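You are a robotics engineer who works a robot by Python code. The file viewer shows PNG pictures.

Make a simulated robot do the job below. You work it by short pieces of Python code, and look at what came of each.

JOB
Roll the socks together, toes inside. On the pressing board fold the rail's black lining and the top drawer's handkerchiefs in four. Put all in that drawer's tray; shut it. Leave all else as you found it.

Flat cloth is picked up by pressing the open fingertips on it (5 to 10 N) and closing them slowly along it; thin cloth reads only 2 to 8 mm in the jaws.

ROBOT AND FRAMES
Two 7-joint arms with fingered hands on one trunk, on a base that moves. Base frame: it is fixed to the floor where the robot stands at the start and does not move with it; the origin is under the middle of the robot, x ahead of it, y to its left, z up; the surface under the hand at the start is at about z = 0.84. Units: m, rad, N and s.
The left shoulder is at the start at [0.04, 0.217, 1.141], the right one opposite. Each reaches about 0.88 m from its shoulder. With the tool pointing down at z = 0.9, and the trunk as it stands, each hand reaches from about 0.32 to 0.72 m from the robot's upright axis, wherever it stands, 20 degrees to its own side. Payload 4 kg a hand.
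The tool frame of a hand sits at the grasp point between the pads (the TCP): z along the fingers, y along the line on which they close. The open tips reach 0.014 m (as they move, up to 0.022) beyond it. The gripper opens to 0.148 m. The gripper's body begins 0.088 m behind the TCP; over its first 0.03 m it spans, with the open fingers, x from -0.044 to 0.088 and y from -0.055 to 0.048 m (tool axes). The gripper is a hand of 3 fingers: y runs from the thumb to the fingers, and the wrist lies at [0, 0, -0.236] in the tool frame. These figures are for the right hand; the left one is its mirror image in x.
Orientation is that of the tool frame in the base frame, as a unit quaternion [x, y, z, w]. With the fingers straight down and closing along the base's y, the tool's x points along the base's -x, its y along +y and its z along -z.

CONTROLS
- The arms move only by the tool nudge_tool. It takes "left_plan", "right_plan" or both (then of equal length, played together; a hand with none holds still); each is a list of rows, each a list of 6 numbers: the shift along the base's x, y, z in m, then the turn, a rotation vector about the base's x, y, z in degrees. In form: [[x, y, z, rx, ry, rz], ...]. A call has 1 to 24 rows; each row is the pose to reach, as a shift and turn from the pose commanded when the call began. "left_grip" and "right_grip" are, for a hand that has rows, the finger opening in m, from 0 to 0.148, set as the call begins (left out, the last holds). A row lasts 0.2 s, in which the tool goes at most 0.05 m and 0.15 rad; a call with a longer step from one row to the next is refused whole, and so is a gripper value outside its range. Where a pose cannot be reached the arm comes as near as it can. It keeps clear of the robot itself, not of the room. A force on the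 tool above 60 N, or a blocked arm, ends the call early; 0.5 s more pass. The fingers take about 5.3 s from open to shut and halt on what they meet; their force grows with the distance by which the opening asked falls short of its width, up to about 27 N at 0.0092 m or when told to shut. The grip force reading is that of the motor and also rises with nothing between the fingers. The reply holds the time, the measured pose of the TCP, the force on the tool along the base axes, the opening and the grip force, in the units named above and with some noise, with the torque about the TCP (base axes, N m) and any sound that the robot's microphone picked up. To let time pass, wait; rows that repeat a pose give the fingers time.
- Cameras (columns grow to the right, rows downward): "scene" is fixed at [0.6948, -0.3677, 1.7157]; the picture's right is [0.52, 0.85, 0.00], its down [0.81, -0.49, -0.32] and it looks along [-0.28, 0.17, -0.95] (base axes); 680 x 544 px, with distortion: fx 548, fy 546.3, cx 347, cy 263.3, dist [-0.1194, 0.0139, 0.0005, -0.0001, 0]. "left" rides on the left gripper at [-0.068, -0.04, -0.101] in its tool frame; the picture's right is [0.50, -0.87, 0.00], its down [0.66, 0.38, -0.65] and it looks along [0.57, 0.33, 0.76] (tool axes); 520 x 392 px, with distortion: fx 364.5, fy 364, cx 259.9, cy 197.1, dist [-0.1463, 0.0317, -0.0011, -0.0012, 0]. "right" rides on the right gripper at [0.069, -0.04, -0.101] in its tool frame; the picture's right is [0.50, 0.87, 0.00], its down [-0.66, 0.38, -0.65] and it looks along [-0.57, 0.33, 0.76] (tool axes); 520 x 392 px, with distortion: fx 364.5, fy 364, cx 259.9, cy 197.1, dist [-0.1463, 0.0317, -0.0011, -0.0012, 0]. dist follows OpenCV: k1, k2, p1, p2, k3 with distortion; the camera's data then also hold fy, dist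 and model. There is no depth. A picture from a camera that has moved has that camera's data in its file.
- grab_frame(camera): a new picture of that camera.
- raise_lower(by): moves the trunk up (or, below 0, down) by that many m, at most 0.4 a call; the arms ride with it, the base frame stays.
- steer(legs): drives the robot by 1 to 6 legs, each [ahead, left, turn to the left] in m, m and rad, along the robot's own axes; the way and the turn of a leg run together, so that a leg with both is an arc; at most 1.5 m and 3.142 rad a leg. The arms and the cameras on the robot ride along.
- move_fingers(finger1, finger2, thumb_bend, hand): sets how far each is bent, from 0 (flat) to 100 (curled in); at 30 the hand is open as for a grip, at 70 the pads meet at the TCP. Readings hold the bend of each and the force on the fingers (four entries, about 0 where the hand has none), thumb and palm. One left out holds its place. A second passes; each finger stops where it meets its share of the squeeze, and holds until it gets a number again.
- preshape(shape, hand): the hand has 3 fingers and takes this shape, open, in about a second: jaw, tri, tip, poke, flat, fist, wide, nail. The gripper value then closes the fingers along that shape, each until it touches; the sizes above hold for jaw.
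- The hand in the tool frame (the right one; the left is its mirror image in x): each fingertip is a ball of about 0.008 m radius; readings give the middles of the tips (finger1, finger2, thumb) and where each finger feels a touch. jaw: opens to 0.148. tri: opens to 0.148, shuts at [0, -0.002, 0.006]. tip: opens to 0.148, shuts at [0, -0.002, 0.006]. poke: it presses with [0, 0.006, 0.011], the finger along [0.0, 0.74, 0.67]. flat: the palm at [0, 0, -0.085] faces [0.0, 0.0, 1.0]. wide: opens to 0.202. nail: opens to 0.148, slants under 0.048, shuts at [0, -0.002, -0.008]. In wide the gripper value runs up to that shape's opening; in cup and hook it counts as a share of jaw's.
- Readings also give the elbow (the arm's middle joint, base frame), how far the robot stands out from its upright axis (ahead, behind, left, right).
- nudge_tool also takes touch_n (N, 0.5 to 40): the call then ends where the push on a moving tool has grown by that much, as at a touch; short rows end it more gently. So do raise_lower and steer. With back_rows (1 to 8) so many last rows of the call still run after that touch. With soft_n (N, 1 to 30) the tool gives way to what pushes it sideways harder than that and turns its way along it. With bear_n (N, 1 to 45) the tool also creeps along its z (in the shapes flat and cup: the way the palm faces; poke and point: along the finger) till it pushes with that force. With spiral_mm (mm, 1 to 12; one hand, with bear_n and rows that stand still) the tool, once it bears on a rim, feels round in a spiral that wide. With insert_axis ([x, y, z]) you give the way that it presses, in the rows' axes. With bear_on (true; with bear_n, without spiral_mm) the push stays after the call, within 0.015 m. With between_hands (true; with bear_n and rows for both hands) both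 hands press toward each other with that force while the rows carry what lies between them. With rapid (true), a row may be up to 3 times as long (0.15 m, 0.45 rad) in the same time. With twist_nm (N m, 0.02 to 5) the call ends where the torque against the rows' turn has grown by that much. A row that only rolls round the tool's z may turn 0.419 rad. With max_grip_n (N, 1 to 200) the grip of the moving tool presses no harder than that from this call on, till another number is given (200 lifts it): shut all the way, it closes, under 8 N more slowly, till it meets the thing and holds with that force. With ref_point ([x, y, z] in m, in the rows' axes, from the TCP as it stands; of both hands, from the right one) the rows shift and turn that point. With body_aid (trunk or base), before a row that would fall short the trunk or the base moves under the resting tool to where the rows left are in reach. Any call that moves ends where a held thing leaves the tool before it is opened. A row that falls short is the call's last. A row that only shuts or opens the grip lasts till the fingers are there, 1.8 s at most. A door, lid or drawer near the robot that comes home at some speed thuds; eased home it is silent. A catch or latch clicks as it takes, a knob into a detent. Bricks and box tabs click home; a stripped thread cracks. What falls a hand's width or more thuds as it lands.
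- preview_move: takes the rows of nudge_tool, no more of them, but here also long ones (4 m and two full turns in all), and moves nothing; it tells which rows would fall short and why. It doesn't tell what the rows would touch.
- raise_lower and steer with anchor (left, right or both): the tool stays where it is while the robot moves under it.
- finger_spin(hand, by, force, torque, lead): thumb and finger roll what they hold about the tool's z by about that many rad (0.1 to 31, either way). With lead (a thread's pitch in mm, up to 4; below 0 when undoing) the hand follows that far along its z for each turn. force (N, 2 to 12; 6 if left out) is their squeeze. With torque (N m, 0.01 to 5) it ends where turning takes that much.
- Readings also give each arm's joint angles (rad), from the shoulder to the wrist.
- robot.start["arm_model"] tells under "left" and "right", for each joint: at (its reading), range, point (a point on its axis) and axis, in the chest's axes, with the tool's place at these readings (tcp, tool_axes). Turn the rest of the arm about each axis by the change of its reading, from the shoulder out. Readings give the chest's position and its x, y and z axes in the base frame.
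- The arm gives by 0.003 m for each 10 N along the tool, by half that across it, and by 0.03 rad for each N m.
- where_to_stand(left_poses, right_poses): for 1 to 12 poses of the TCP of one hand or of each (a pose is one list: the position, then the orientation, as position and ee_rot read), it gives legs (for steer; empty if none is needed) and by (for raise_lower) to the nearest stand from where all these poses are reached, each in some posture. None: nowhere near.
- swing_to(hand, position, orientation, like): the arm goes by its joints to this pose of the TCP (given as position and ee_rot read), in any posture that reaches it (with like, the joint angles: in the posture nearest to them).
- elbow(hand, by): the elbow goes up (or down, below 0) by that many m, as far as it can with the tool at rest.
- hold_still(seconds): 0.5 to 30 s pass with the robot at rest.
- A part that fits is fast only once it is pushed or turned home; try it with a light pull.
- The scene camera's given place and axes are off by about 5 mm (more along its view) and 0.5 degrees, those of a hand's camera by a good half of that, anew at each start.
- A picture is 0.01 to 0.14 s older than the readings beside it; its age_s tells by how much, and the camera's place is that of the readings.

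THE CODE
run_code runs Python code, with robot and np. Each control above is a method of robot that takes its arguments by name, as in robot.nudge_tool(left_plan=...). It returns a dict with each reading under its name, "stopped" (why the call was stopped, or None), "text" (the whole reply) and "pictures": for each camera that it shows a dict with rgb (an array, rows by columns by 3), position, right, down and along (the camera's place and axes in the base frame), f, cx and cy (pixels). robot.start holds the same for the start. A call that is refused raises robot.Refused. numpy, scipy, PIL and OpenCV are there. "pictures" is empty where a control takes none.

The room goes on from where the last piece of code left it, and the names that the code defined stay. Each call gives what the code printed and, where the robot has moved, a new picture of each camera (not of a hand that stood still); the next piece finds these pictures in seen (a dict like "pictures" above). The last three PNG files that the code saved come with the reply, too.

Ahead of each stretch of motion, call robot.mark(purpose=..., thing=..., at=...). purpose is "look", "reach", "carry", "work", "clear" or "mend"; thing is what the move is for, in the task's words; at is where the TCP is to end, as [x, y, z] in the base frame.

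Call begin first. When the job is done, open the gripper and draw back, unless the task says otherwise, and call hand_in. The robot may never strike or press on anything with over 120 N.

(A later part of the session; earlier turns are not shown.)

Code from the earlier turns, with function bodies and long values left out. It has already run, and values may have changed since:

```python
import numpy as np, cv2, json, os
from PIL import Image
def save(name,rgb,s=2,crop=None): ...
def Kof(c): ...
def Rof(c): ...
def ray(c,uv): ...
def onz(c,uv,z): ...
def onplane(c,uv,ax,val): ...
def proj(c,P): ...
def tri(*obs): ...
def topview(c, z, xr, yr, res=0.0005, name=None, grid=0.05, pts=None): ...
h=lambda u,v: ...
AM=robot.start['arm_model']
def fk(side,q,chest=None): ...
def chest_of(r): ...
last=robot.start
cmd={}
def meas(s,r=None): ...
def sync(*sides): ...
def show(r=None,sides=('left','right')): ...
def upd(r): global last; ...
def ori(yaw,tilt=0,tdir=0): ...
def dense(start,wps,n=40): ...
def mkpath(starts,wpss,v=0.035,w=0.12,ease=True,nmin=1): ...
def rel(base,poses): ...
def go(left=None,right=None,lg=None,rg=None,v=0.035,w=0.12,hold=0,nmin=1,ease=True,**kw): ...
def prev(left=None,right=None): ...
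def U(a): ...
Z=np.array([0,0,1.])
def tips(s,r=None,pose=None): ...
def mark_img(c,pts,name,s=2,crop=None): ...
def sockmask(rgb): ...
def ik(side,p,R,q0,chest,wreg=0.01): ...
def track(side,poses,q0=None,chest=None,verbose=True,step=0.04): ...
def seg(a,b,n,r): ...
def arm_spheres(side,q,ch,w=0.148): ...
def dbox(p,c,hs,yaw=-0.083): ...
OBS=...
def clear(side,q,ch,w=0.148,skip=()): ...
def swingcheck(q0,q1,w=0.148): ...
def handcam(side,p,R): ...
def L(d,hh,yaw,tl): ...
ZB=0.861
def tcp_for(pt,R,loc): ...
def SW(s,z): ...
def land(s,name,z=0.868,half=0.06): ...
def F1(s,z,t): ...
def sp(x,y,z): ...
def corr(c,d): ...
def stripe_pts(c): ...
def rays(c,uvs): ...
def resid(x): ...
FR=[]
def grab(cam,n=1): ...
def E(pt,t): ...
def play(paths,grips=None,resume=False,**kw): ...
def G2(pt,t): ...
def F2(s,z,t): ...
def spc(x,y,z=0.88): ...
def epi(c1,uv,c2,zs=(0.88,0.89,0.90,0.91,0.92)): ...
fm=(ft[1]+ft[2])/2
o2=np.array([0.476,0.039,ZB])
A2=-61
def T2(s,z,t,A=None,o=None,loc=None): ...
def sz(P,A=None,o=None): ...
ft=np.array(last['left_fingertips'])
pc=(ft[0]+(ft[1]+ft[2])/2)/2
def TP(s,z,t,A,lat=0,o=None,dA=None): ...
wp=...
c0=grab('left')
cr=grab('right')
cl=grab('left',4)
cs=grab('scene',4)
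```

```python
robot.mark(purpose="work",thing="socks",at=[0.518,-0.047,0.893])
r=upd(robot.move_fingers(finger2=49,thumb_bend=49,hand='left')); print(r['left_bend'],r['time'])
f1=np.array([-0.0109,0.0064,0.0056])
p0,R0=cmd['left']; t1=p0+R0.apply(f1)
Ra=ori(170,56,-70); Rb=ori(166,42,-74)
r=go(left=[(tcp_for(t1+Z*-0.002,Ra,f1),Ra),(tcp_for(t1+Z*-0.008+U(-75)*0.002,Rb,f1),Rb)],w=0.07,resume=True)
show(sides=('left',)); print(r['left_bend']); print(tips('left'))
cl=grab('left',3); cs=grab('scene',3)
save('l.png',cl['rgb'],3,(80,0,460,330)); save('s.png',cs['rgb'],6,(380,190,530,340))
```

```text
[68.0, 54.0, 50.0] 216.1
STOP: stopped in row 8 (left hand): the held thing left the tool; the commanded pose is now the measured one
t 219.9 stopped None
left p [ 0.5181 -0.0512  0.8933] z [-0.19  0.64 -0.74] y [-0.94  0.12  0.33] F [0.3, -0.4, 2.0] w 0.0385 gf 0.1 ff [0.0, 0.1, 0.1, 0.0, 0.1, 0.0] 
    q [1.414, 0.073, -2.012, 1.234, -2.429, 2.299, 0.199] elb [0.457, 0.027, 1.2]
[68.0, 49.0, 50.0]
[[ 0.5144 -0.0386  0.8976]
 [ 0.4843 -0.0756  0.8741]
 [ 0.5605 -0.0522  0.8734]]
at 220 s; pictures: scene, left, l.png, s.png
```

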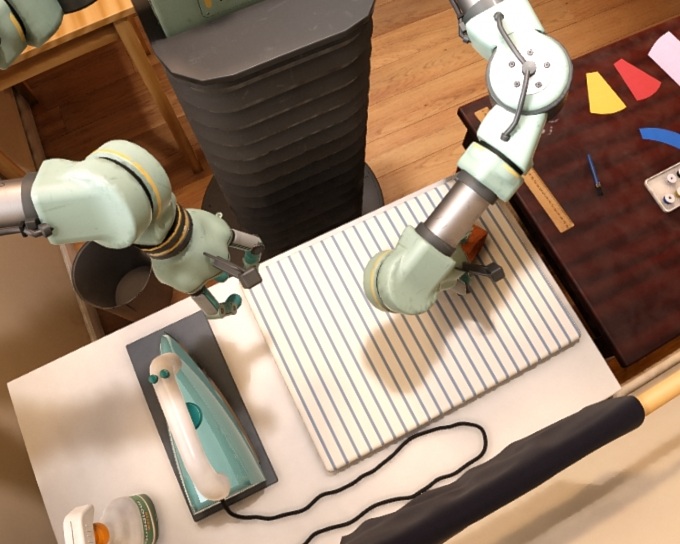

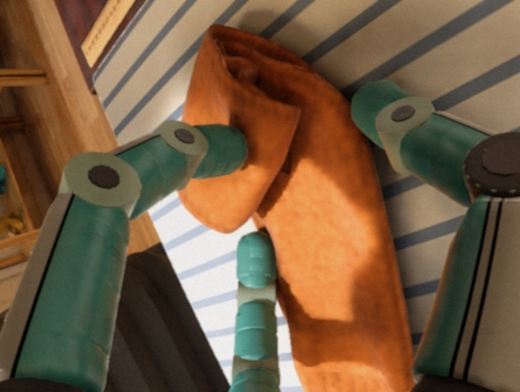

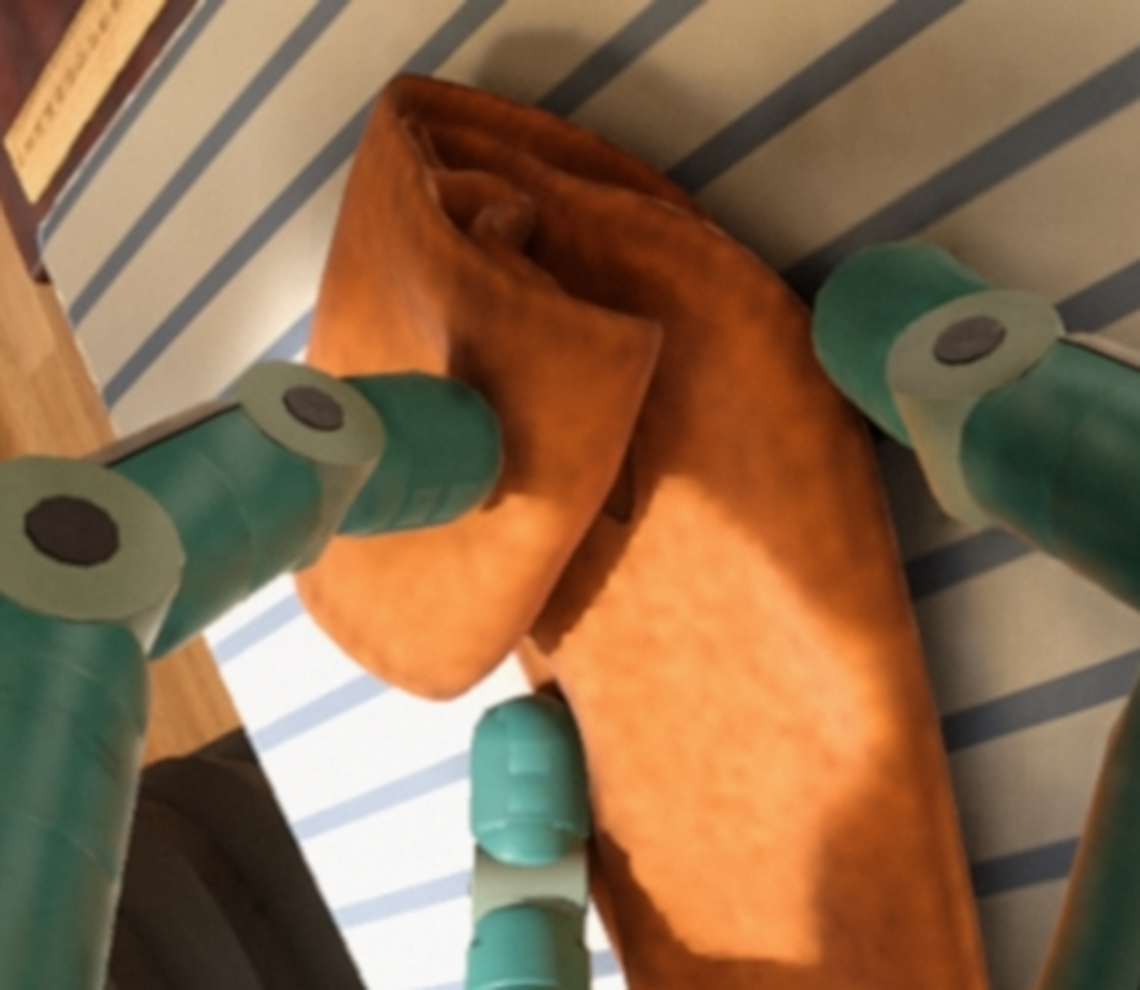

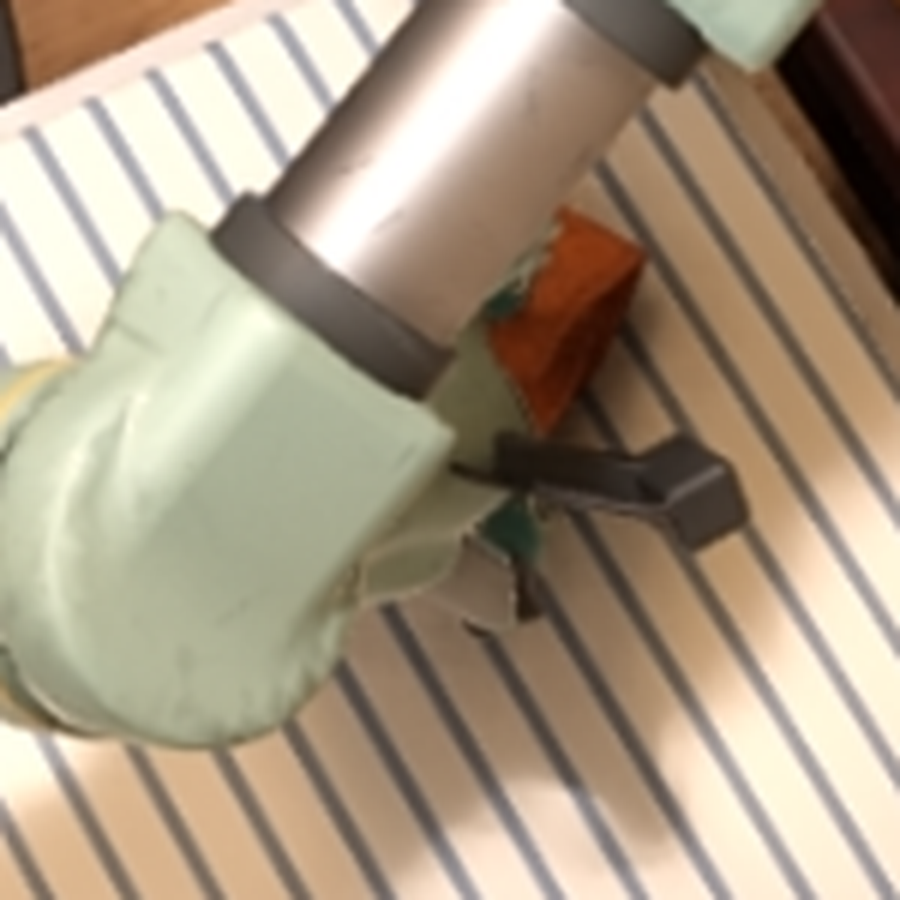

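```python
robot.mark(purpose="reach",thing="socks",at=[0.515,-0.015,0.935])
p0,R0=cmd['left']
W=[(p0+[0,0,0.022],ori(163,30,-77)),(np.array([0.517,-0.035,0.935]),ori(156,0,-84)),(np.array([0.517,-0.015,0.935]),ori(150,-28,-90))]
q=track('left',W)
r=go(left=W,resume=True)
show(sides=('left',)); print(r['left_bend']); print(tips('left'))
cl=grab('left',3); cs=grab('scene',3)
save('l.png',cl['rgb'],2.5); topview(cs,0.885,(0.42,0.62),(-0.22,0.06),0.00025,'s.png',grid=0.02)
```

```text
[ 0.52 -0.05  0.91] err 0.000 0.0 q [ 1.43  0.23 -1.86  1.47 -2.45  2.2   0.29] elb [0.46 0.08 1.21] wr [ 0.54 -0.17  1.12]
[ 0.52 -0.04  0.94] err 0.000 0.0 q [ 1.31  0.64 -1.52  1.86 -2.39  1.85  0.3 ] elb [0.42 0.22 1.19] wr [ 0.52 -0.03  1.17]
[ 0.52 -0.02  0.94] err 0.000 0.0 q [ 1.03  0.91 -1.22  1.86 -2.01  1.39 -0.01] elb [0.34 0.31 1.15] wr [0.52 0.1  1.14]
off by left 0.0397
STOP: stopped in row 3 (left hand): the held thing left the tool; the commanded pose is now the measured one
t 224.4 stopped None
left p [ 0.5165 -0.0141  0.9347] z [ 0.   -0.47 -0.88] y [-0.87  0.44 -0.24] F [0.4, 0.3, 1.4] w 0.0385 gf 0.1 ff [0.1, 0.2, 0.0, 0.1, 0.0, 0.0] 
    q [1.031, 0.923, -1.227, 1.881, -2.011, 1.379, 0.016] elb [0.333, 0.313, 1.154]
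[68.0, 49.0, 50.0]
[[ 0.5164 -0.0056  0.9238]
 [ 0.4773 -0.0371  0.9413]
 [ 0.557  -0.0369  0.9399]]
at 224 s; pictures: scene, left, l.png, s.png
```

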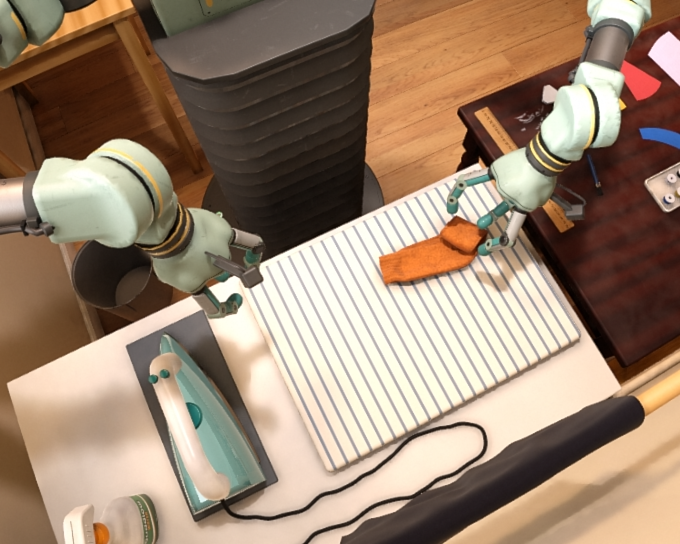

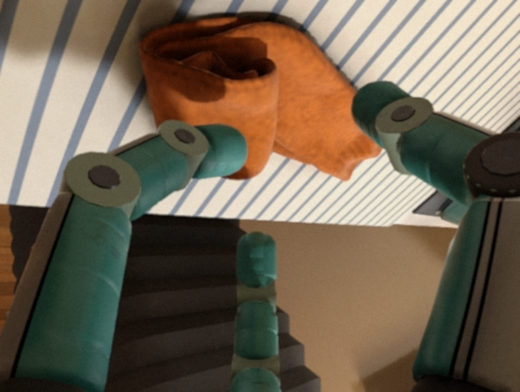

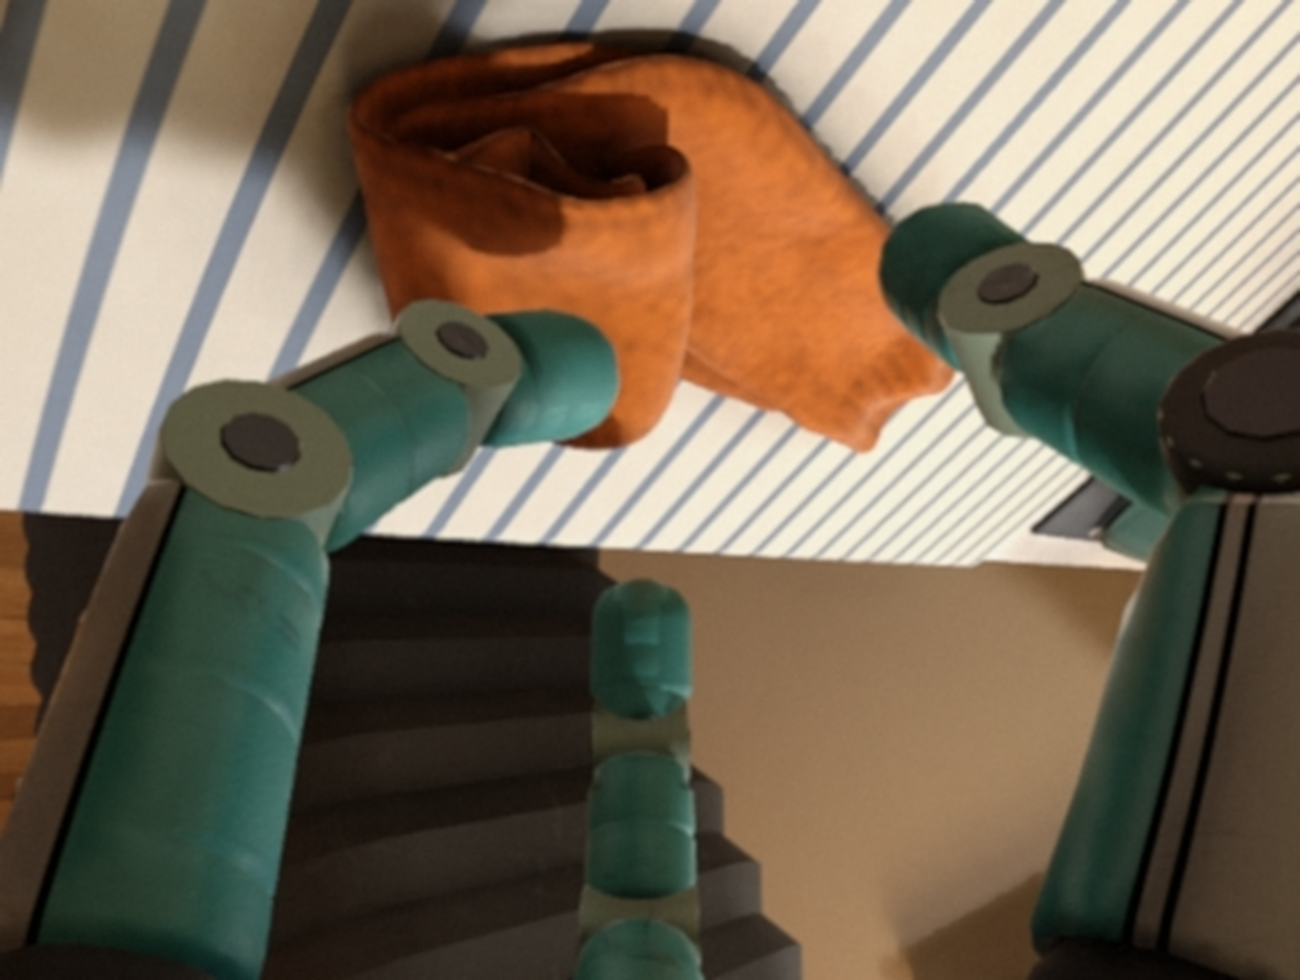

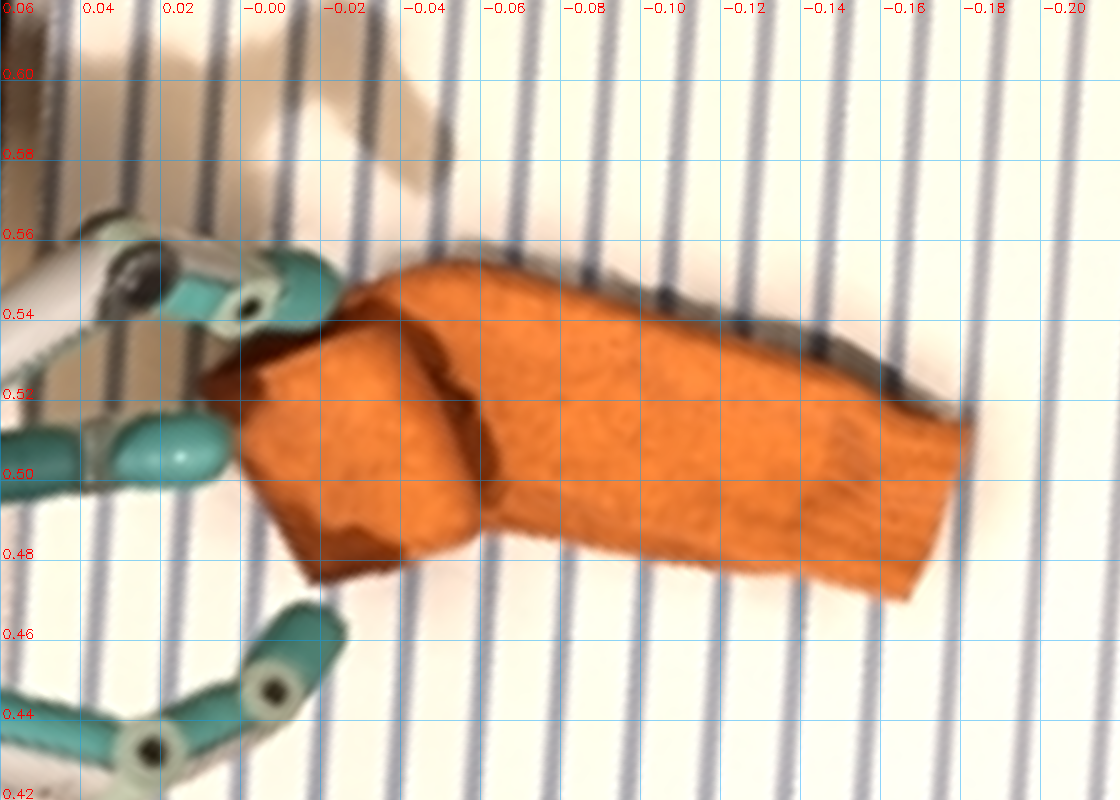

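```python
def sp(x,y,z=0.885): return proj(cs,[[x,y,z]])[0]
P1=tri((cl,(352/2.5,105/2.5)),(cs,sp(0.524,0.0105)));print('rear far',P1)
P2=tri((cl,(688/2.5,170/2.5)),(cs,sp(0.537,-0.040)));print('front far',P2)
P3=tri((cl,(625/2.5,445/2.5)),(cs,sp(0.487,-0.057)));print('front near',P3)
P4=tri((cl,(868/2.5,450/2.5)),(cs,sp(0.470,-0.167)));print('cuff near',P4)
P5=tri((cl,(952/2.5,378/2.5)),(cs,sp(0.514,-0.182)));print('cuff far',P5)
# earlier left picture
c_old=[c for n,t,c in FR if n=='left' and 219<t<221][-1]
print('rear far',tri((cl,(352/2.5,105/2.5)),(c_old,(80+398/3,78/3))))
print('front far',tri((cl,(688/2.5,175/2.5)),(c_old,(80+660/3,322/3))))
# side view on the far face plane
A3=-65; n=U(A3+90); 
def sideview(c,o,A,sr,zr,res=0.0001,name='v.png',pts=None):
    ss=np.arange(sr[0],sr[1],res); zs=np.arange(zr[1],zr[0],-res); Zz,S=np.meshgrid(zs,ss,indexing='ij')
    P=o[None,:]+S.ravel()[:,None]*U(A)[None,:]+Zz.ravel()[:,None]*Z[None,:]
    uv=proj(c,P).astype(np.float32); im=cv2.remap(c['rgb'],uv[:,0].reshape(S.shape),uv[:,1].reshape(S.shape),cv2.INTER_CUBIC)
    im=np.clip((im/255.)**0.7*255,0,255).astype(np.uint8)
    for s in np.arange(np.ceil(sr[0]/0.01)*0.01,sr[1],0.01):
        q=int((s-sr[0])/res); cv2.line(im,(q,0),(q,im.shape[0]),(0,160,255),1); cv2.putText(im,f'{s:.2f}',(q+2,12),0,0.45,(255,0,0),1)
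    for z in np.arange(np.ceil(zr[0]/0.01)*0.01,zr[1],0.01):
        q=int((zr[1]-z)/res); cv2.line(im,(0,q),(im.shape[1],q),(0,160,255),1); cv2.putText(im,f'{z:.2f}',(2,q-2),0,0.45,(255,0,0),1)
    Image.fromarray(im).save(name)
of=np.array([P1[0][0],P1[0][1],ZB])
sideview(cl,of,-68,(-0.02,0.09),(-0.01,0.06))
save('s.png',cs['rgb'],9,(370,200,500,300))
```

```text
rear far (array([0.5231, 0.0162, 0.8707]), [0.0021, 0.0021])
front far (array([ 0.5372, -0.0395,  0.8836]), [0.0004, 0.0004])
front near (array([ 0.4843, -0.0574,  0.8936]), [0.0052, 0.0052])
cuff near (array([ 0.4698, -0.1661,  0.8794]), [0.0013, 0.0013])
cuff far (array([ 0.5072, -0.1788,  0.8762]), [0.0049, 0.0049])
rear far (array([0.5248, 0.0163, 0.8727]), [0.0013, 0.0013])
front far (array([ 0.5403, -0.0384,  0.884 ]), [0.0031, 0.0031])
at 224 s; pictures: v.png, s.png
```

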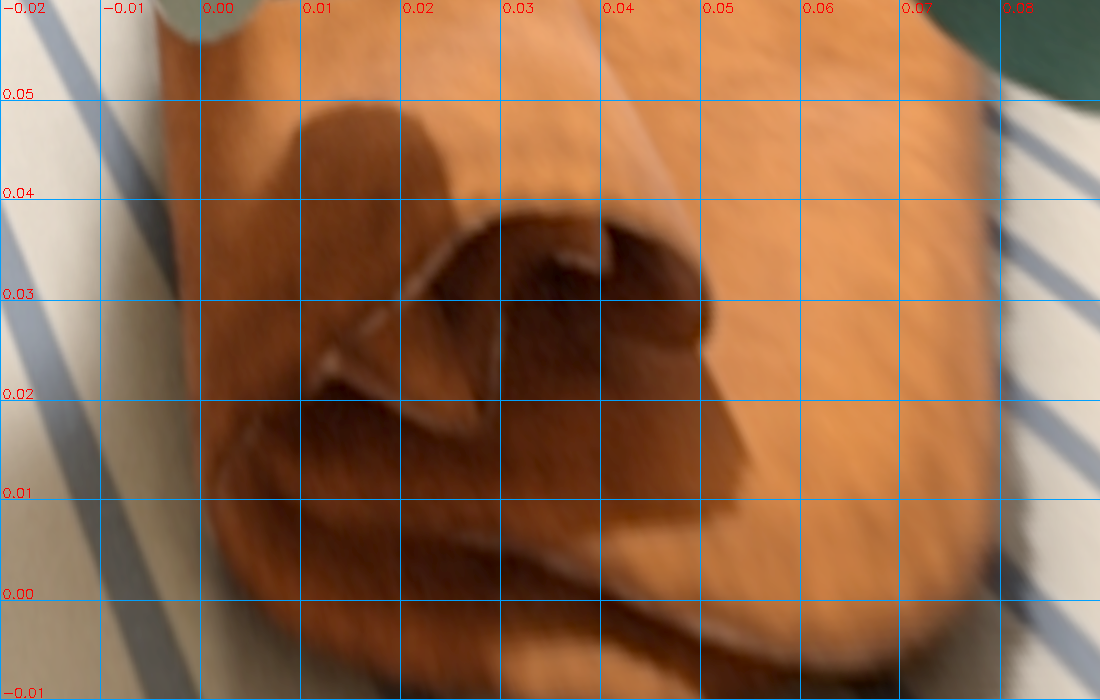

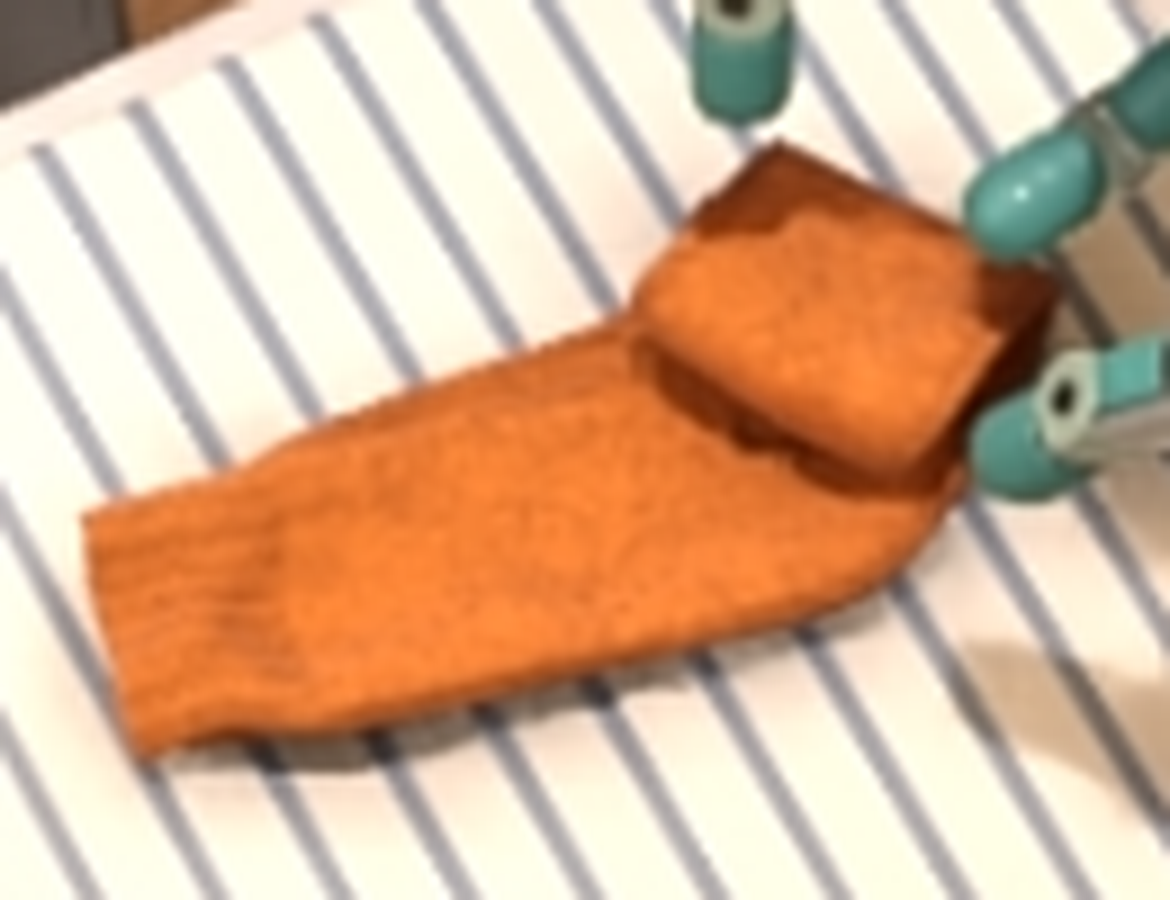

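```python
def rb(b): return 0.082-0.00185*(b-30)
dR=np.array([-0.866,0.5,0]) # finger1 direction (left hand)
def loc1(b): return dR*rb(b)+[0,0,0.006]
def locf(b): return -dR*rb(b)*0.5+[0,0,0.006]
def PP(pt,t,A,loc): 
    R=ori(A+240,t,A); return (tcp_for(pt,R,loc),R)
o3=np.array([0.498,0.0015,ZB]); A3=-65
for end,Aend,t in (((0.511,-0.082,0.905),-98,62),((0.511,-0.082,0.905),-90,62),((0.514,-0.06,0.905),-98,62),((0.497,-0.15,0.91),-100,55)):
    W=[PP(o3+U(A3)*0.038+Z*0.036,-31,A3,locf(65)),PP(np.array(end)+[0,0.04,0],15,(A3+Aend)/2,loc1(63)),PP(end,t,Aend,loc1(63))]
    print(end,Aend); q=track('left',W)
print(AM['left']['range'])
```

```text
(0.511, -0.082, 0.905) -98
[ 0.51 -0.02  0.9 ] err 0.000 0.0 q [ 0.8   0.93 -1.13  2.03 -2.35  1.22  0.64] elb [0.3  0.32 1.11] wr [0.46 0.09 1.1 ]
[ 0.51 -0.06  0.91] err 0.000 0.0 q [ 1.36  0.38 -1.71  1.67 -2.46  2.01  0.36] elb [0.45 0.14 1.19] wr [ 0.52 -0.12  1.13]
[ 0.51 -0.1   0.89] err 0.000 0.0 q [ 1.38 -0.32 -2.41  1.04 -2.48  2.38 -0.08] elb [ 0.42 -0.1   1.18] wr [ 0.48 -0.3   1.  ]
(0.511, -0.082, 0.905) -90
[ 0.51 -0.02  0.9 ] err 0.000 0.0 q [ 0.8   0.93 -1.13  2.03 -2.35  1.22  0.64] elb [0.3  0.32 1.11] wr [0.46 0.09 1.1 ]
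[ 0.52 -0.06  0.91] err 0.000 0.0 q [ 1.36  0.38 -1.7   1.64 -2.46  2.02  0.4 ] elb [0.45 0.14 1.19] wr [ 0.53 -0.12  1.13]
[ 0.51 -0.1   0.89] err 0.000 0.0 q [ 1.35 -0.35 -2.43  0.85 -2.43  2.44 -0.17] elb [ 0.41 -0.11  1.17] wr [ 0.51 -0.31  1.  ]
(0.514, -0.06, 0.905) -98
[ 0.51 -0.02  0.9 ] err 0.000 0.0 q [ 0.8   0.93 -1.13  2.03 -2.35  1.22  0.64] elb [0.3  0.32 1.11] wr [0.46 0.09 1.1 ]
[ 0.52 -0.04  0.91] err 0.000 0.0 q [ 1.36  0.44 -1.71  1.69 -2.47  2.    0.33] elb [0.44 0.16 1.19] wr [ 0.53 -0.1   1.13]
[ 0.51 -0.07  0.89] err 0.000 0.0 q [ 1.4  -0.26 -2.39  1.12 -2.5   2.38 -0.05] elb [ 0.43 -0.08  1.19] wr [ 0.48 -0.28  1.  ]
(0.497, -0.15, 0.91) -100
[ 0.51 -0.02  0.9 ] err 0.000 0.0 q [ 0.8   0.93 -1.13  2.03 -2.35  1.22  0.64] elb [0.3  0.32 1.11] wr [0.46 0.09 1.1 ]
[ 0.5  -0.13  0.91] err 0.000 0.0 q [ 1.37  0.21 -1.71  1.59 -2.44  2.03  0.42] elb [0.46 0.08 1.19] wr [ 0.51 -0.19  1.14]
[ 0.49 -0.17  0.9 ] err 0.000 0.0 q [ 1.34 -0.38 -2.21  0.96 -2.67  2.5  -0.2 ] elb [ 0.4  -0.13  1.18] wr [ 0.46 -0.36  1.03]
[[-1.15192, 2.96706], [-0.40143, 2.56563], [-2.56563, 2.56563], [0.03491, 2.51327], [-2.86234, 2.86234], [-2.86234, 2.86234], [-3.00197, 3.00197]]
at 224 s; pictures: none, as the robot has not moved
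```

```python
R3=ori(A3+240,-31,A3)
g3=PP(o3+U(A3)*0.039+Z*0.0368,-31,A3,locf(65))
print(sz(np.array([g3[0]+R3.apply(loc1(49)),g3[0]+R3.apply(locf(65))]),A3,o3))
robot.mark(purpose="reach",thing="socks",at=g3[0].round(3).tolist())
r=upd(robot.move_fingers(finger1=49,finger2=65,thumb_bend=65,hand='left'))
r=go(left=[(g3[0]+Z*0.028-U(A3)*0.004,R3),(g3[0]+Z*0.012-U(A3)*0.003,R3),g3],v=0.02,w=0.07,nmin=10,resume=True)
show(sides=('left',)); print(r['left_bend']); print(sz(tips('left'),A3,o3))
cl=grab('left',3); cs=grab('scene',3)
save('l.png',cl['rgb'],3,(80,0,460,330)); save('s.png',cs['rgb'],8,(380,190,520,310))
```

```text
[[-0.0086, -0.0, 0.0082], [0.039, 0.0, 0.0368]]
t 228.7 stopped None
left p [ 0.5096 -0.0243  0.8987] z [ 0.21 -0.47 -0.86] y [-0.97  0.02 -0.25] F [0.5, 0.9, 2.7] w 0.0425 gf 0.6 ff [1.3, 0.0, 0.1, 0.0, 0.1, 0.0] 
    q [0.817, 0.941, -1.147, 2.039, -2.34, 1.206, 0.658] elb [0.302, 0.32, 1.117]
[49.0, 65.0, 65.0]
[[-0.0091, -0.0007, 0.0087], [0.0391, -0.0156, 0.0369], [0.0387, 0.0139, 0.0366]]
at 229 s; pictures: scene, left, l.png, s.png
```

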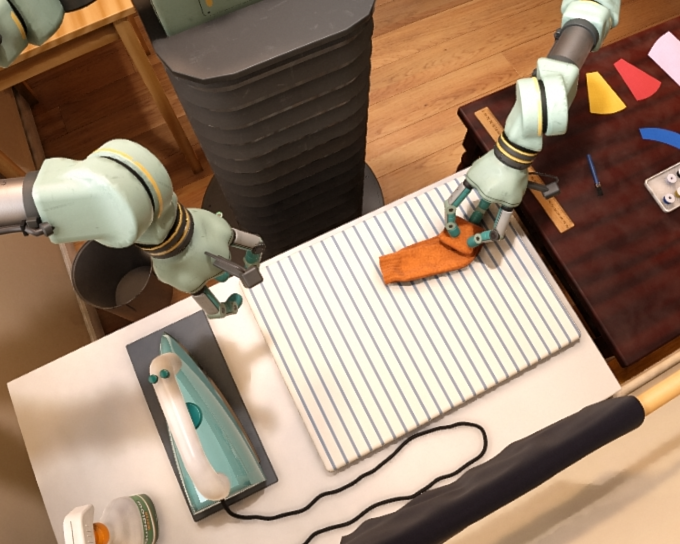

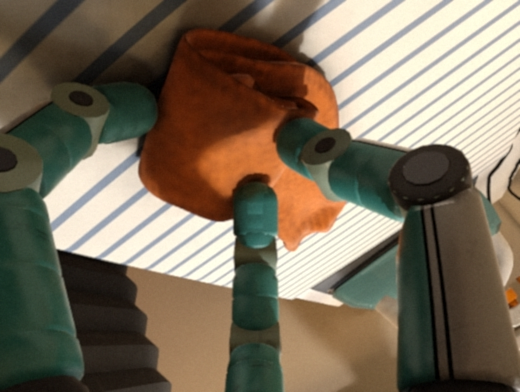

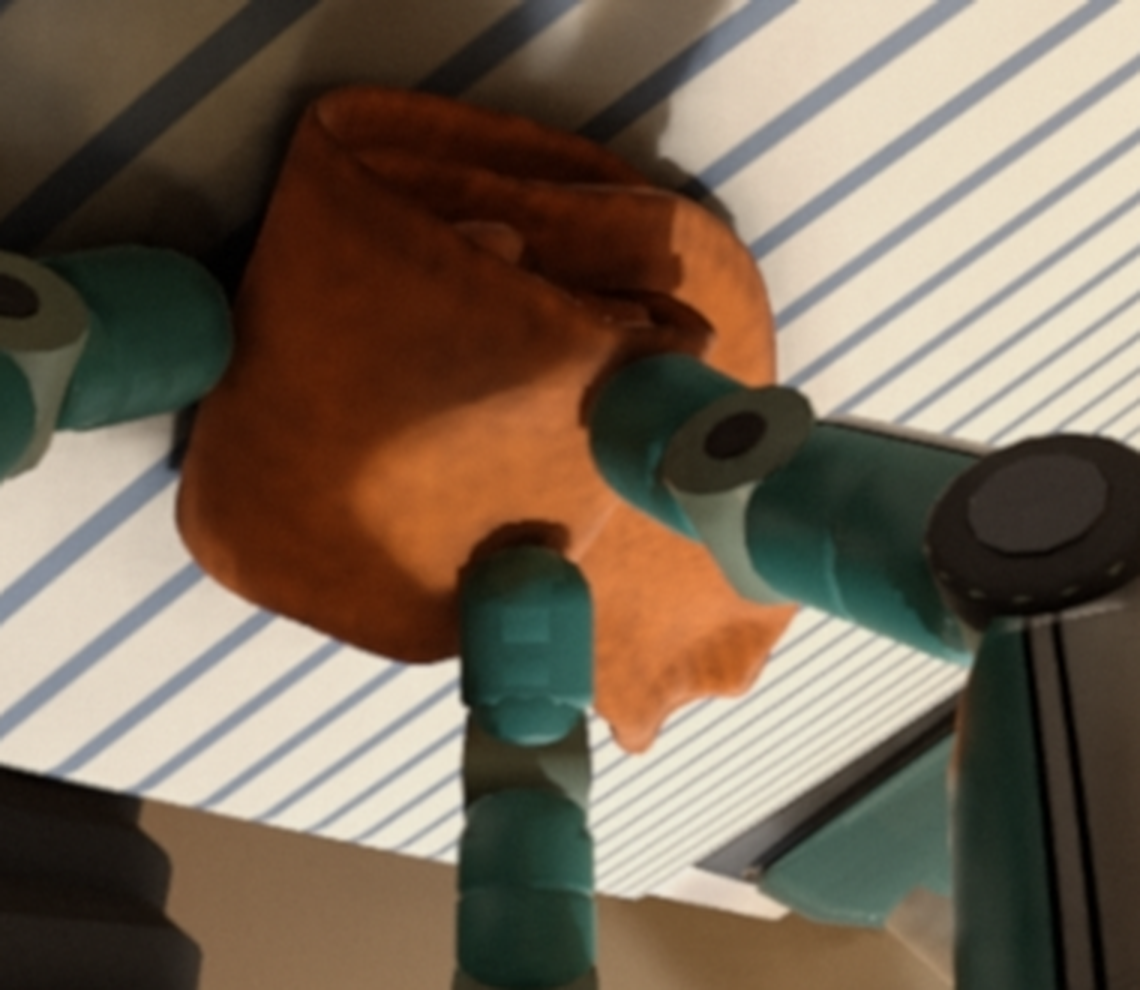

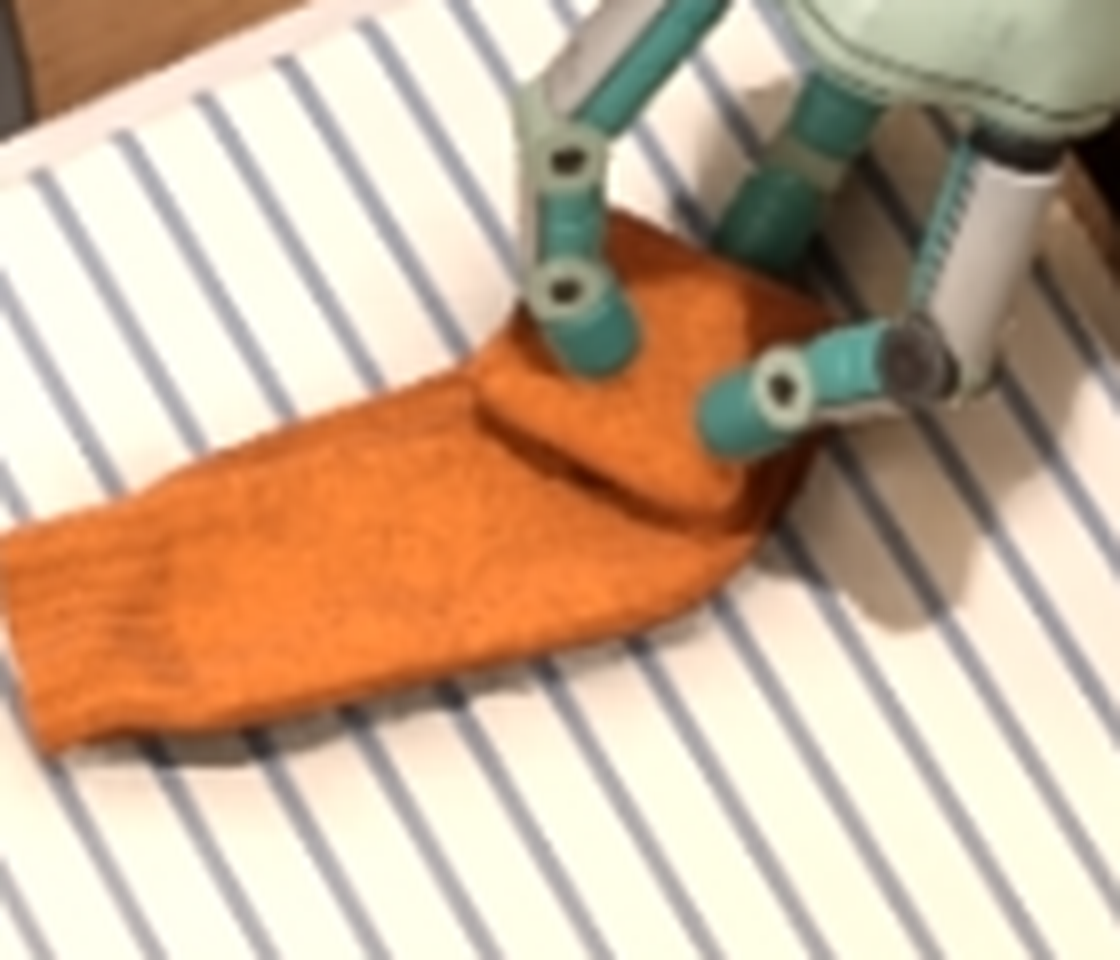

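```python
robot.mark(purpose="work",thing="socks",at=[0.51,-0.024,0.895])
r=upd(robot.move_fingers(finger1=59,hand='left')); print(r['left_bend'])
g3b=PP(o3+U(A3)*0.039+Z*0.032,-35,A3,locf(65))
r=go(left=[g3b],nmin=2,resume=True)
show(sides=('left',)); print(r['left_bend']); print(sz(tips('left'),A3,o3))
cl=grab('left',3); cs=grab('scene',3)
save('l.png',cl['rgb'],3,(80,0,460,330)); save('s.png',cs['rgb'],8,(380,190,520,310))
```

```text
[51.0, 65.0, 65.0]
t 230.8 stopped None
left p [ 0.5092 -0.0222  0.8963] z [ 0.24 -0.51 -0.82] y [-0.96  0.01 -0.29] F [-0.8, 2.8, 8.0] w 0.0353 gf 3.7 ff [7.3, 0.0, 0.1, 0.0, 0.0, 0.0] 
    q [0.763, 0.963, -1.115, 2.039, -2.316, 1.115, 0.649] elb [0.29, 0.327, 1.112]
[53.0, 65.0, 65.0]
[[-0.0024, 0.0001, 0.0077], [0.037, -0.0151, 0.035], [0.0367, 0.0145, 0.0349]]
at 231 s; pictures: scene, left, l.png, s.png
```

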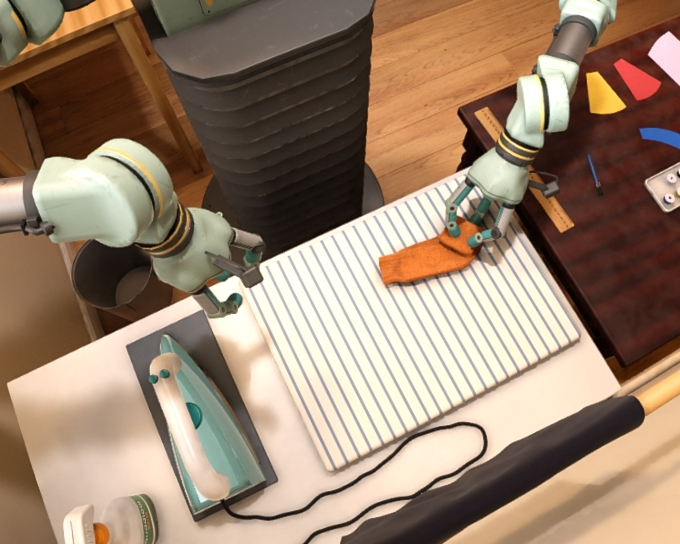

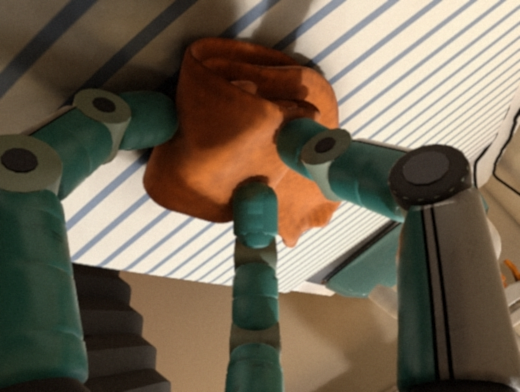

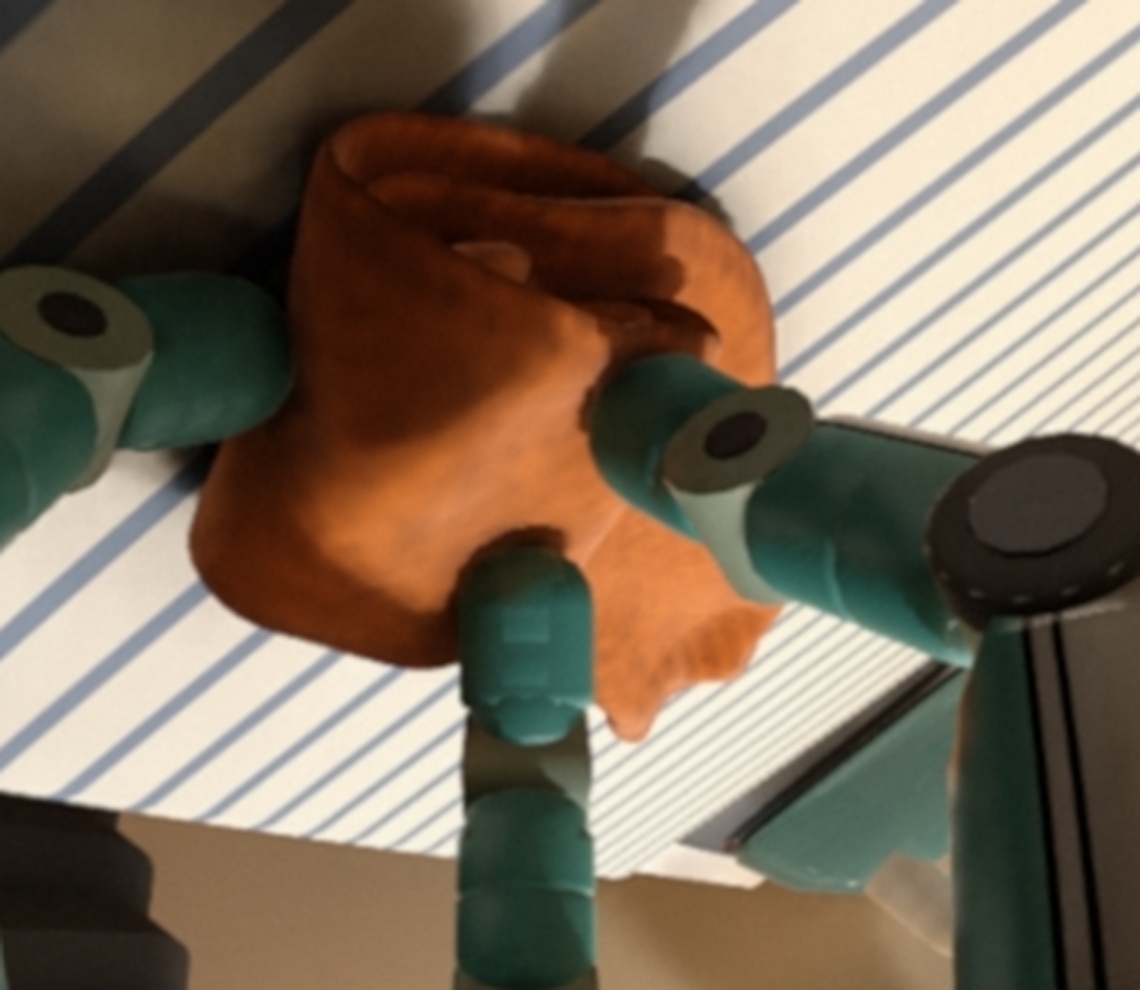

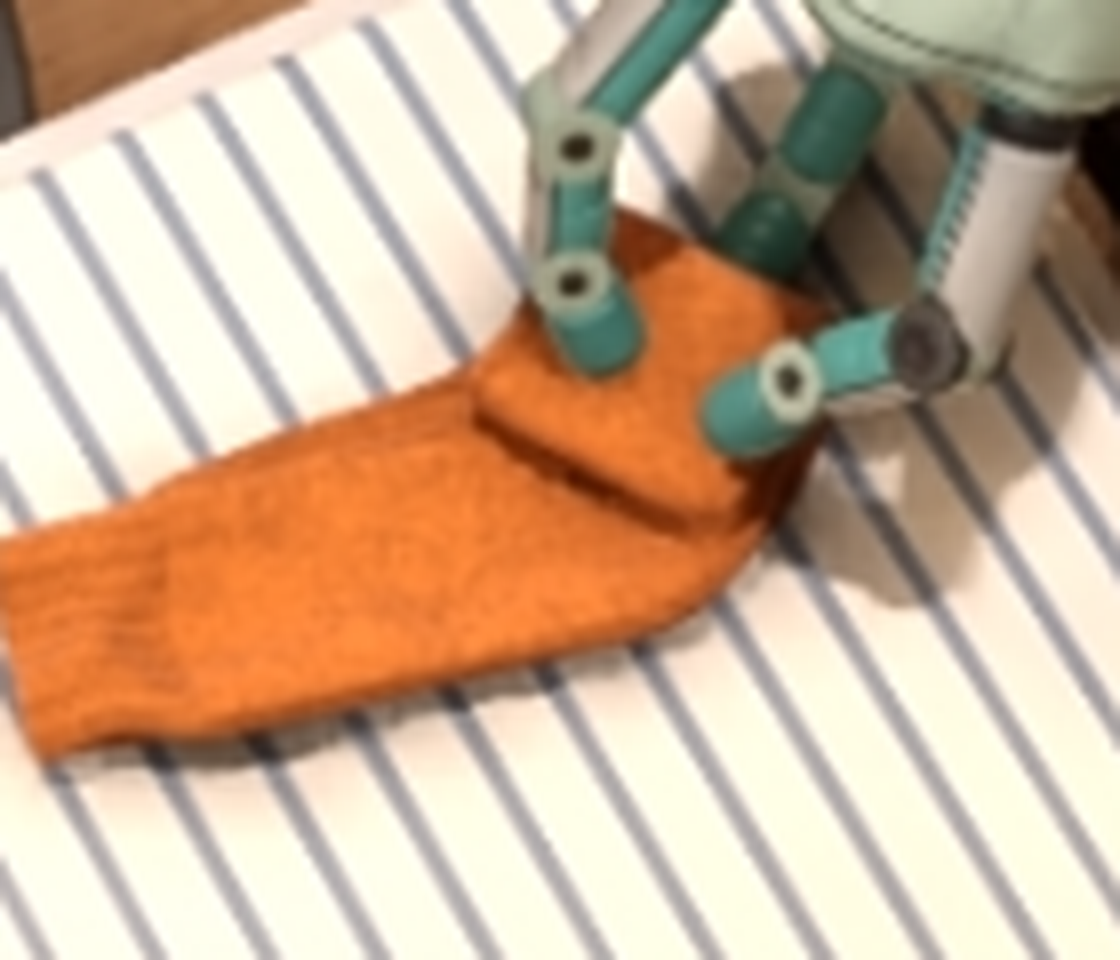

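```python
g3b=PP(o3+U(A3)*0.039+Z*0.0355,-34,A3,locf(65))
r=go(left=[g3b],nmin=1,resume=True); print(r['left_bend'])
r=upd(robot.move_fingers(finger1=63,hand='left')); print(r['left_bend'])
show(sides=('left',)); print(r['left_bend']); print(sz(tips('left'),A3,o3))
```

```text
[53.0, 65.0, 65.0]
[55.0, 65.0, 65.0]
t 232.8 stopped None
left p [ 0.5093 -0.0243  0.897 ] z [ 0.24 -0.51 -0.83] y [-0.96  0.01 -0.28] F [1.2, -0.3, 0.4] w 0.032 gf 0.1 ff [0.0, 0.0, 0.1, 0.1, 0.1, 0.0] 
    q [0.768, 0.96, -1.117, 2.04, -2.316, 1.126, 0.653] elb [0.291, 0.325, 1.113]
[55.0, 65.0, 65.0]
[[0.003, -0.0006, 0.0102], [0.039, -0.0159, 0.0358], [0.0386, 0.0137, 0.0355]]
at 233 s; pictures: scene, left
```

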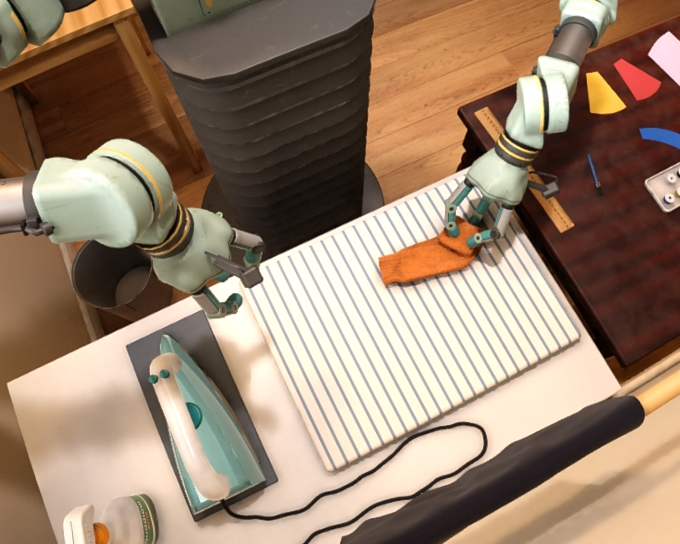

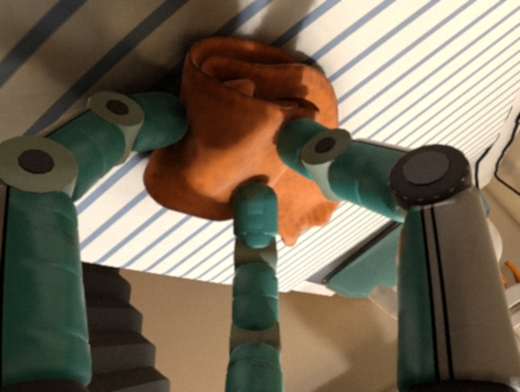

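```python
r=upd(robot.grab_frame(camera='left'))
show(sides=('left',)); print(r['left_bend']); print(sz(tips('left'),A3,o3))
cl=grab('left',3); cs=grab('scene',3)
save('l.png',cl['rgb'],3,(80,0,460,330)); save('s.png',cs['rgb'],8,(380,190,520,310))
```

```text
Traceback (most recent call last):
  File "code85", line 2, in <module>
    show(sides=('left',)); print(r['left_bend']); print(sz(tips('left'),A3,o3))
    ~~~~^^^^^^^^^^^^^^^^^
  File "code5", line 12, in show
    print('t',r['time'],'stopped',r['stopped'])
              ~^^^^^^^^
KeyError: 'time'
at 233 s; pictures: none, as the robot has not moved
```

```python
last={'time':232.8}
g3c=PP(o3+U(A3)*0.040+Z*0.035,-30,A3,locf(65))
r=go(left=[g3c],nmin=1,resume=True,max_grip_n=30); print(r['left_bend'])
r=upd(robot.move_fingers(finger1=63,hand='left')); print(r['left_bend'])
show(sides=('left',)); print(r['left_bend']); print(sz(tips('left'),A3,o3))
cl=grab('left',3); cs=grab('scene',3)
save('l.png',cl['rgb'],3,(80,0,460,330)); save('s.png',cs['rgb'],8,(380,190,520,310))
```

```text
[55.0, 65.0, 65.0]
[63.0, 65.0, 65.0]
t 234.4 stopped None
left p [ 0.5099 -0.0256  0.897 ] z [ 0.21 -0.46 -0.87] y [-0.97  0.03 -0.25] F [0.4, 0.4, 0.0] w 0.0187 gf 0.1 ff [0.0, 0.1, 0.0, 0.0, 0.0, 0.0] 
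    q [0.826, 0.93, -1.155, 2.037, -2.356, 1.232, 0.661] elb [0.305, 0.317, 1.116]
[63.0, 65.0, 65.0]
[[0.0146, -0.0008, 0.0201], [0.0403, -0.0159, 0.035], [0.04, 0.0137, 0.0347]]
at 234 s; pictures: scene, left, l.png, s.png
```

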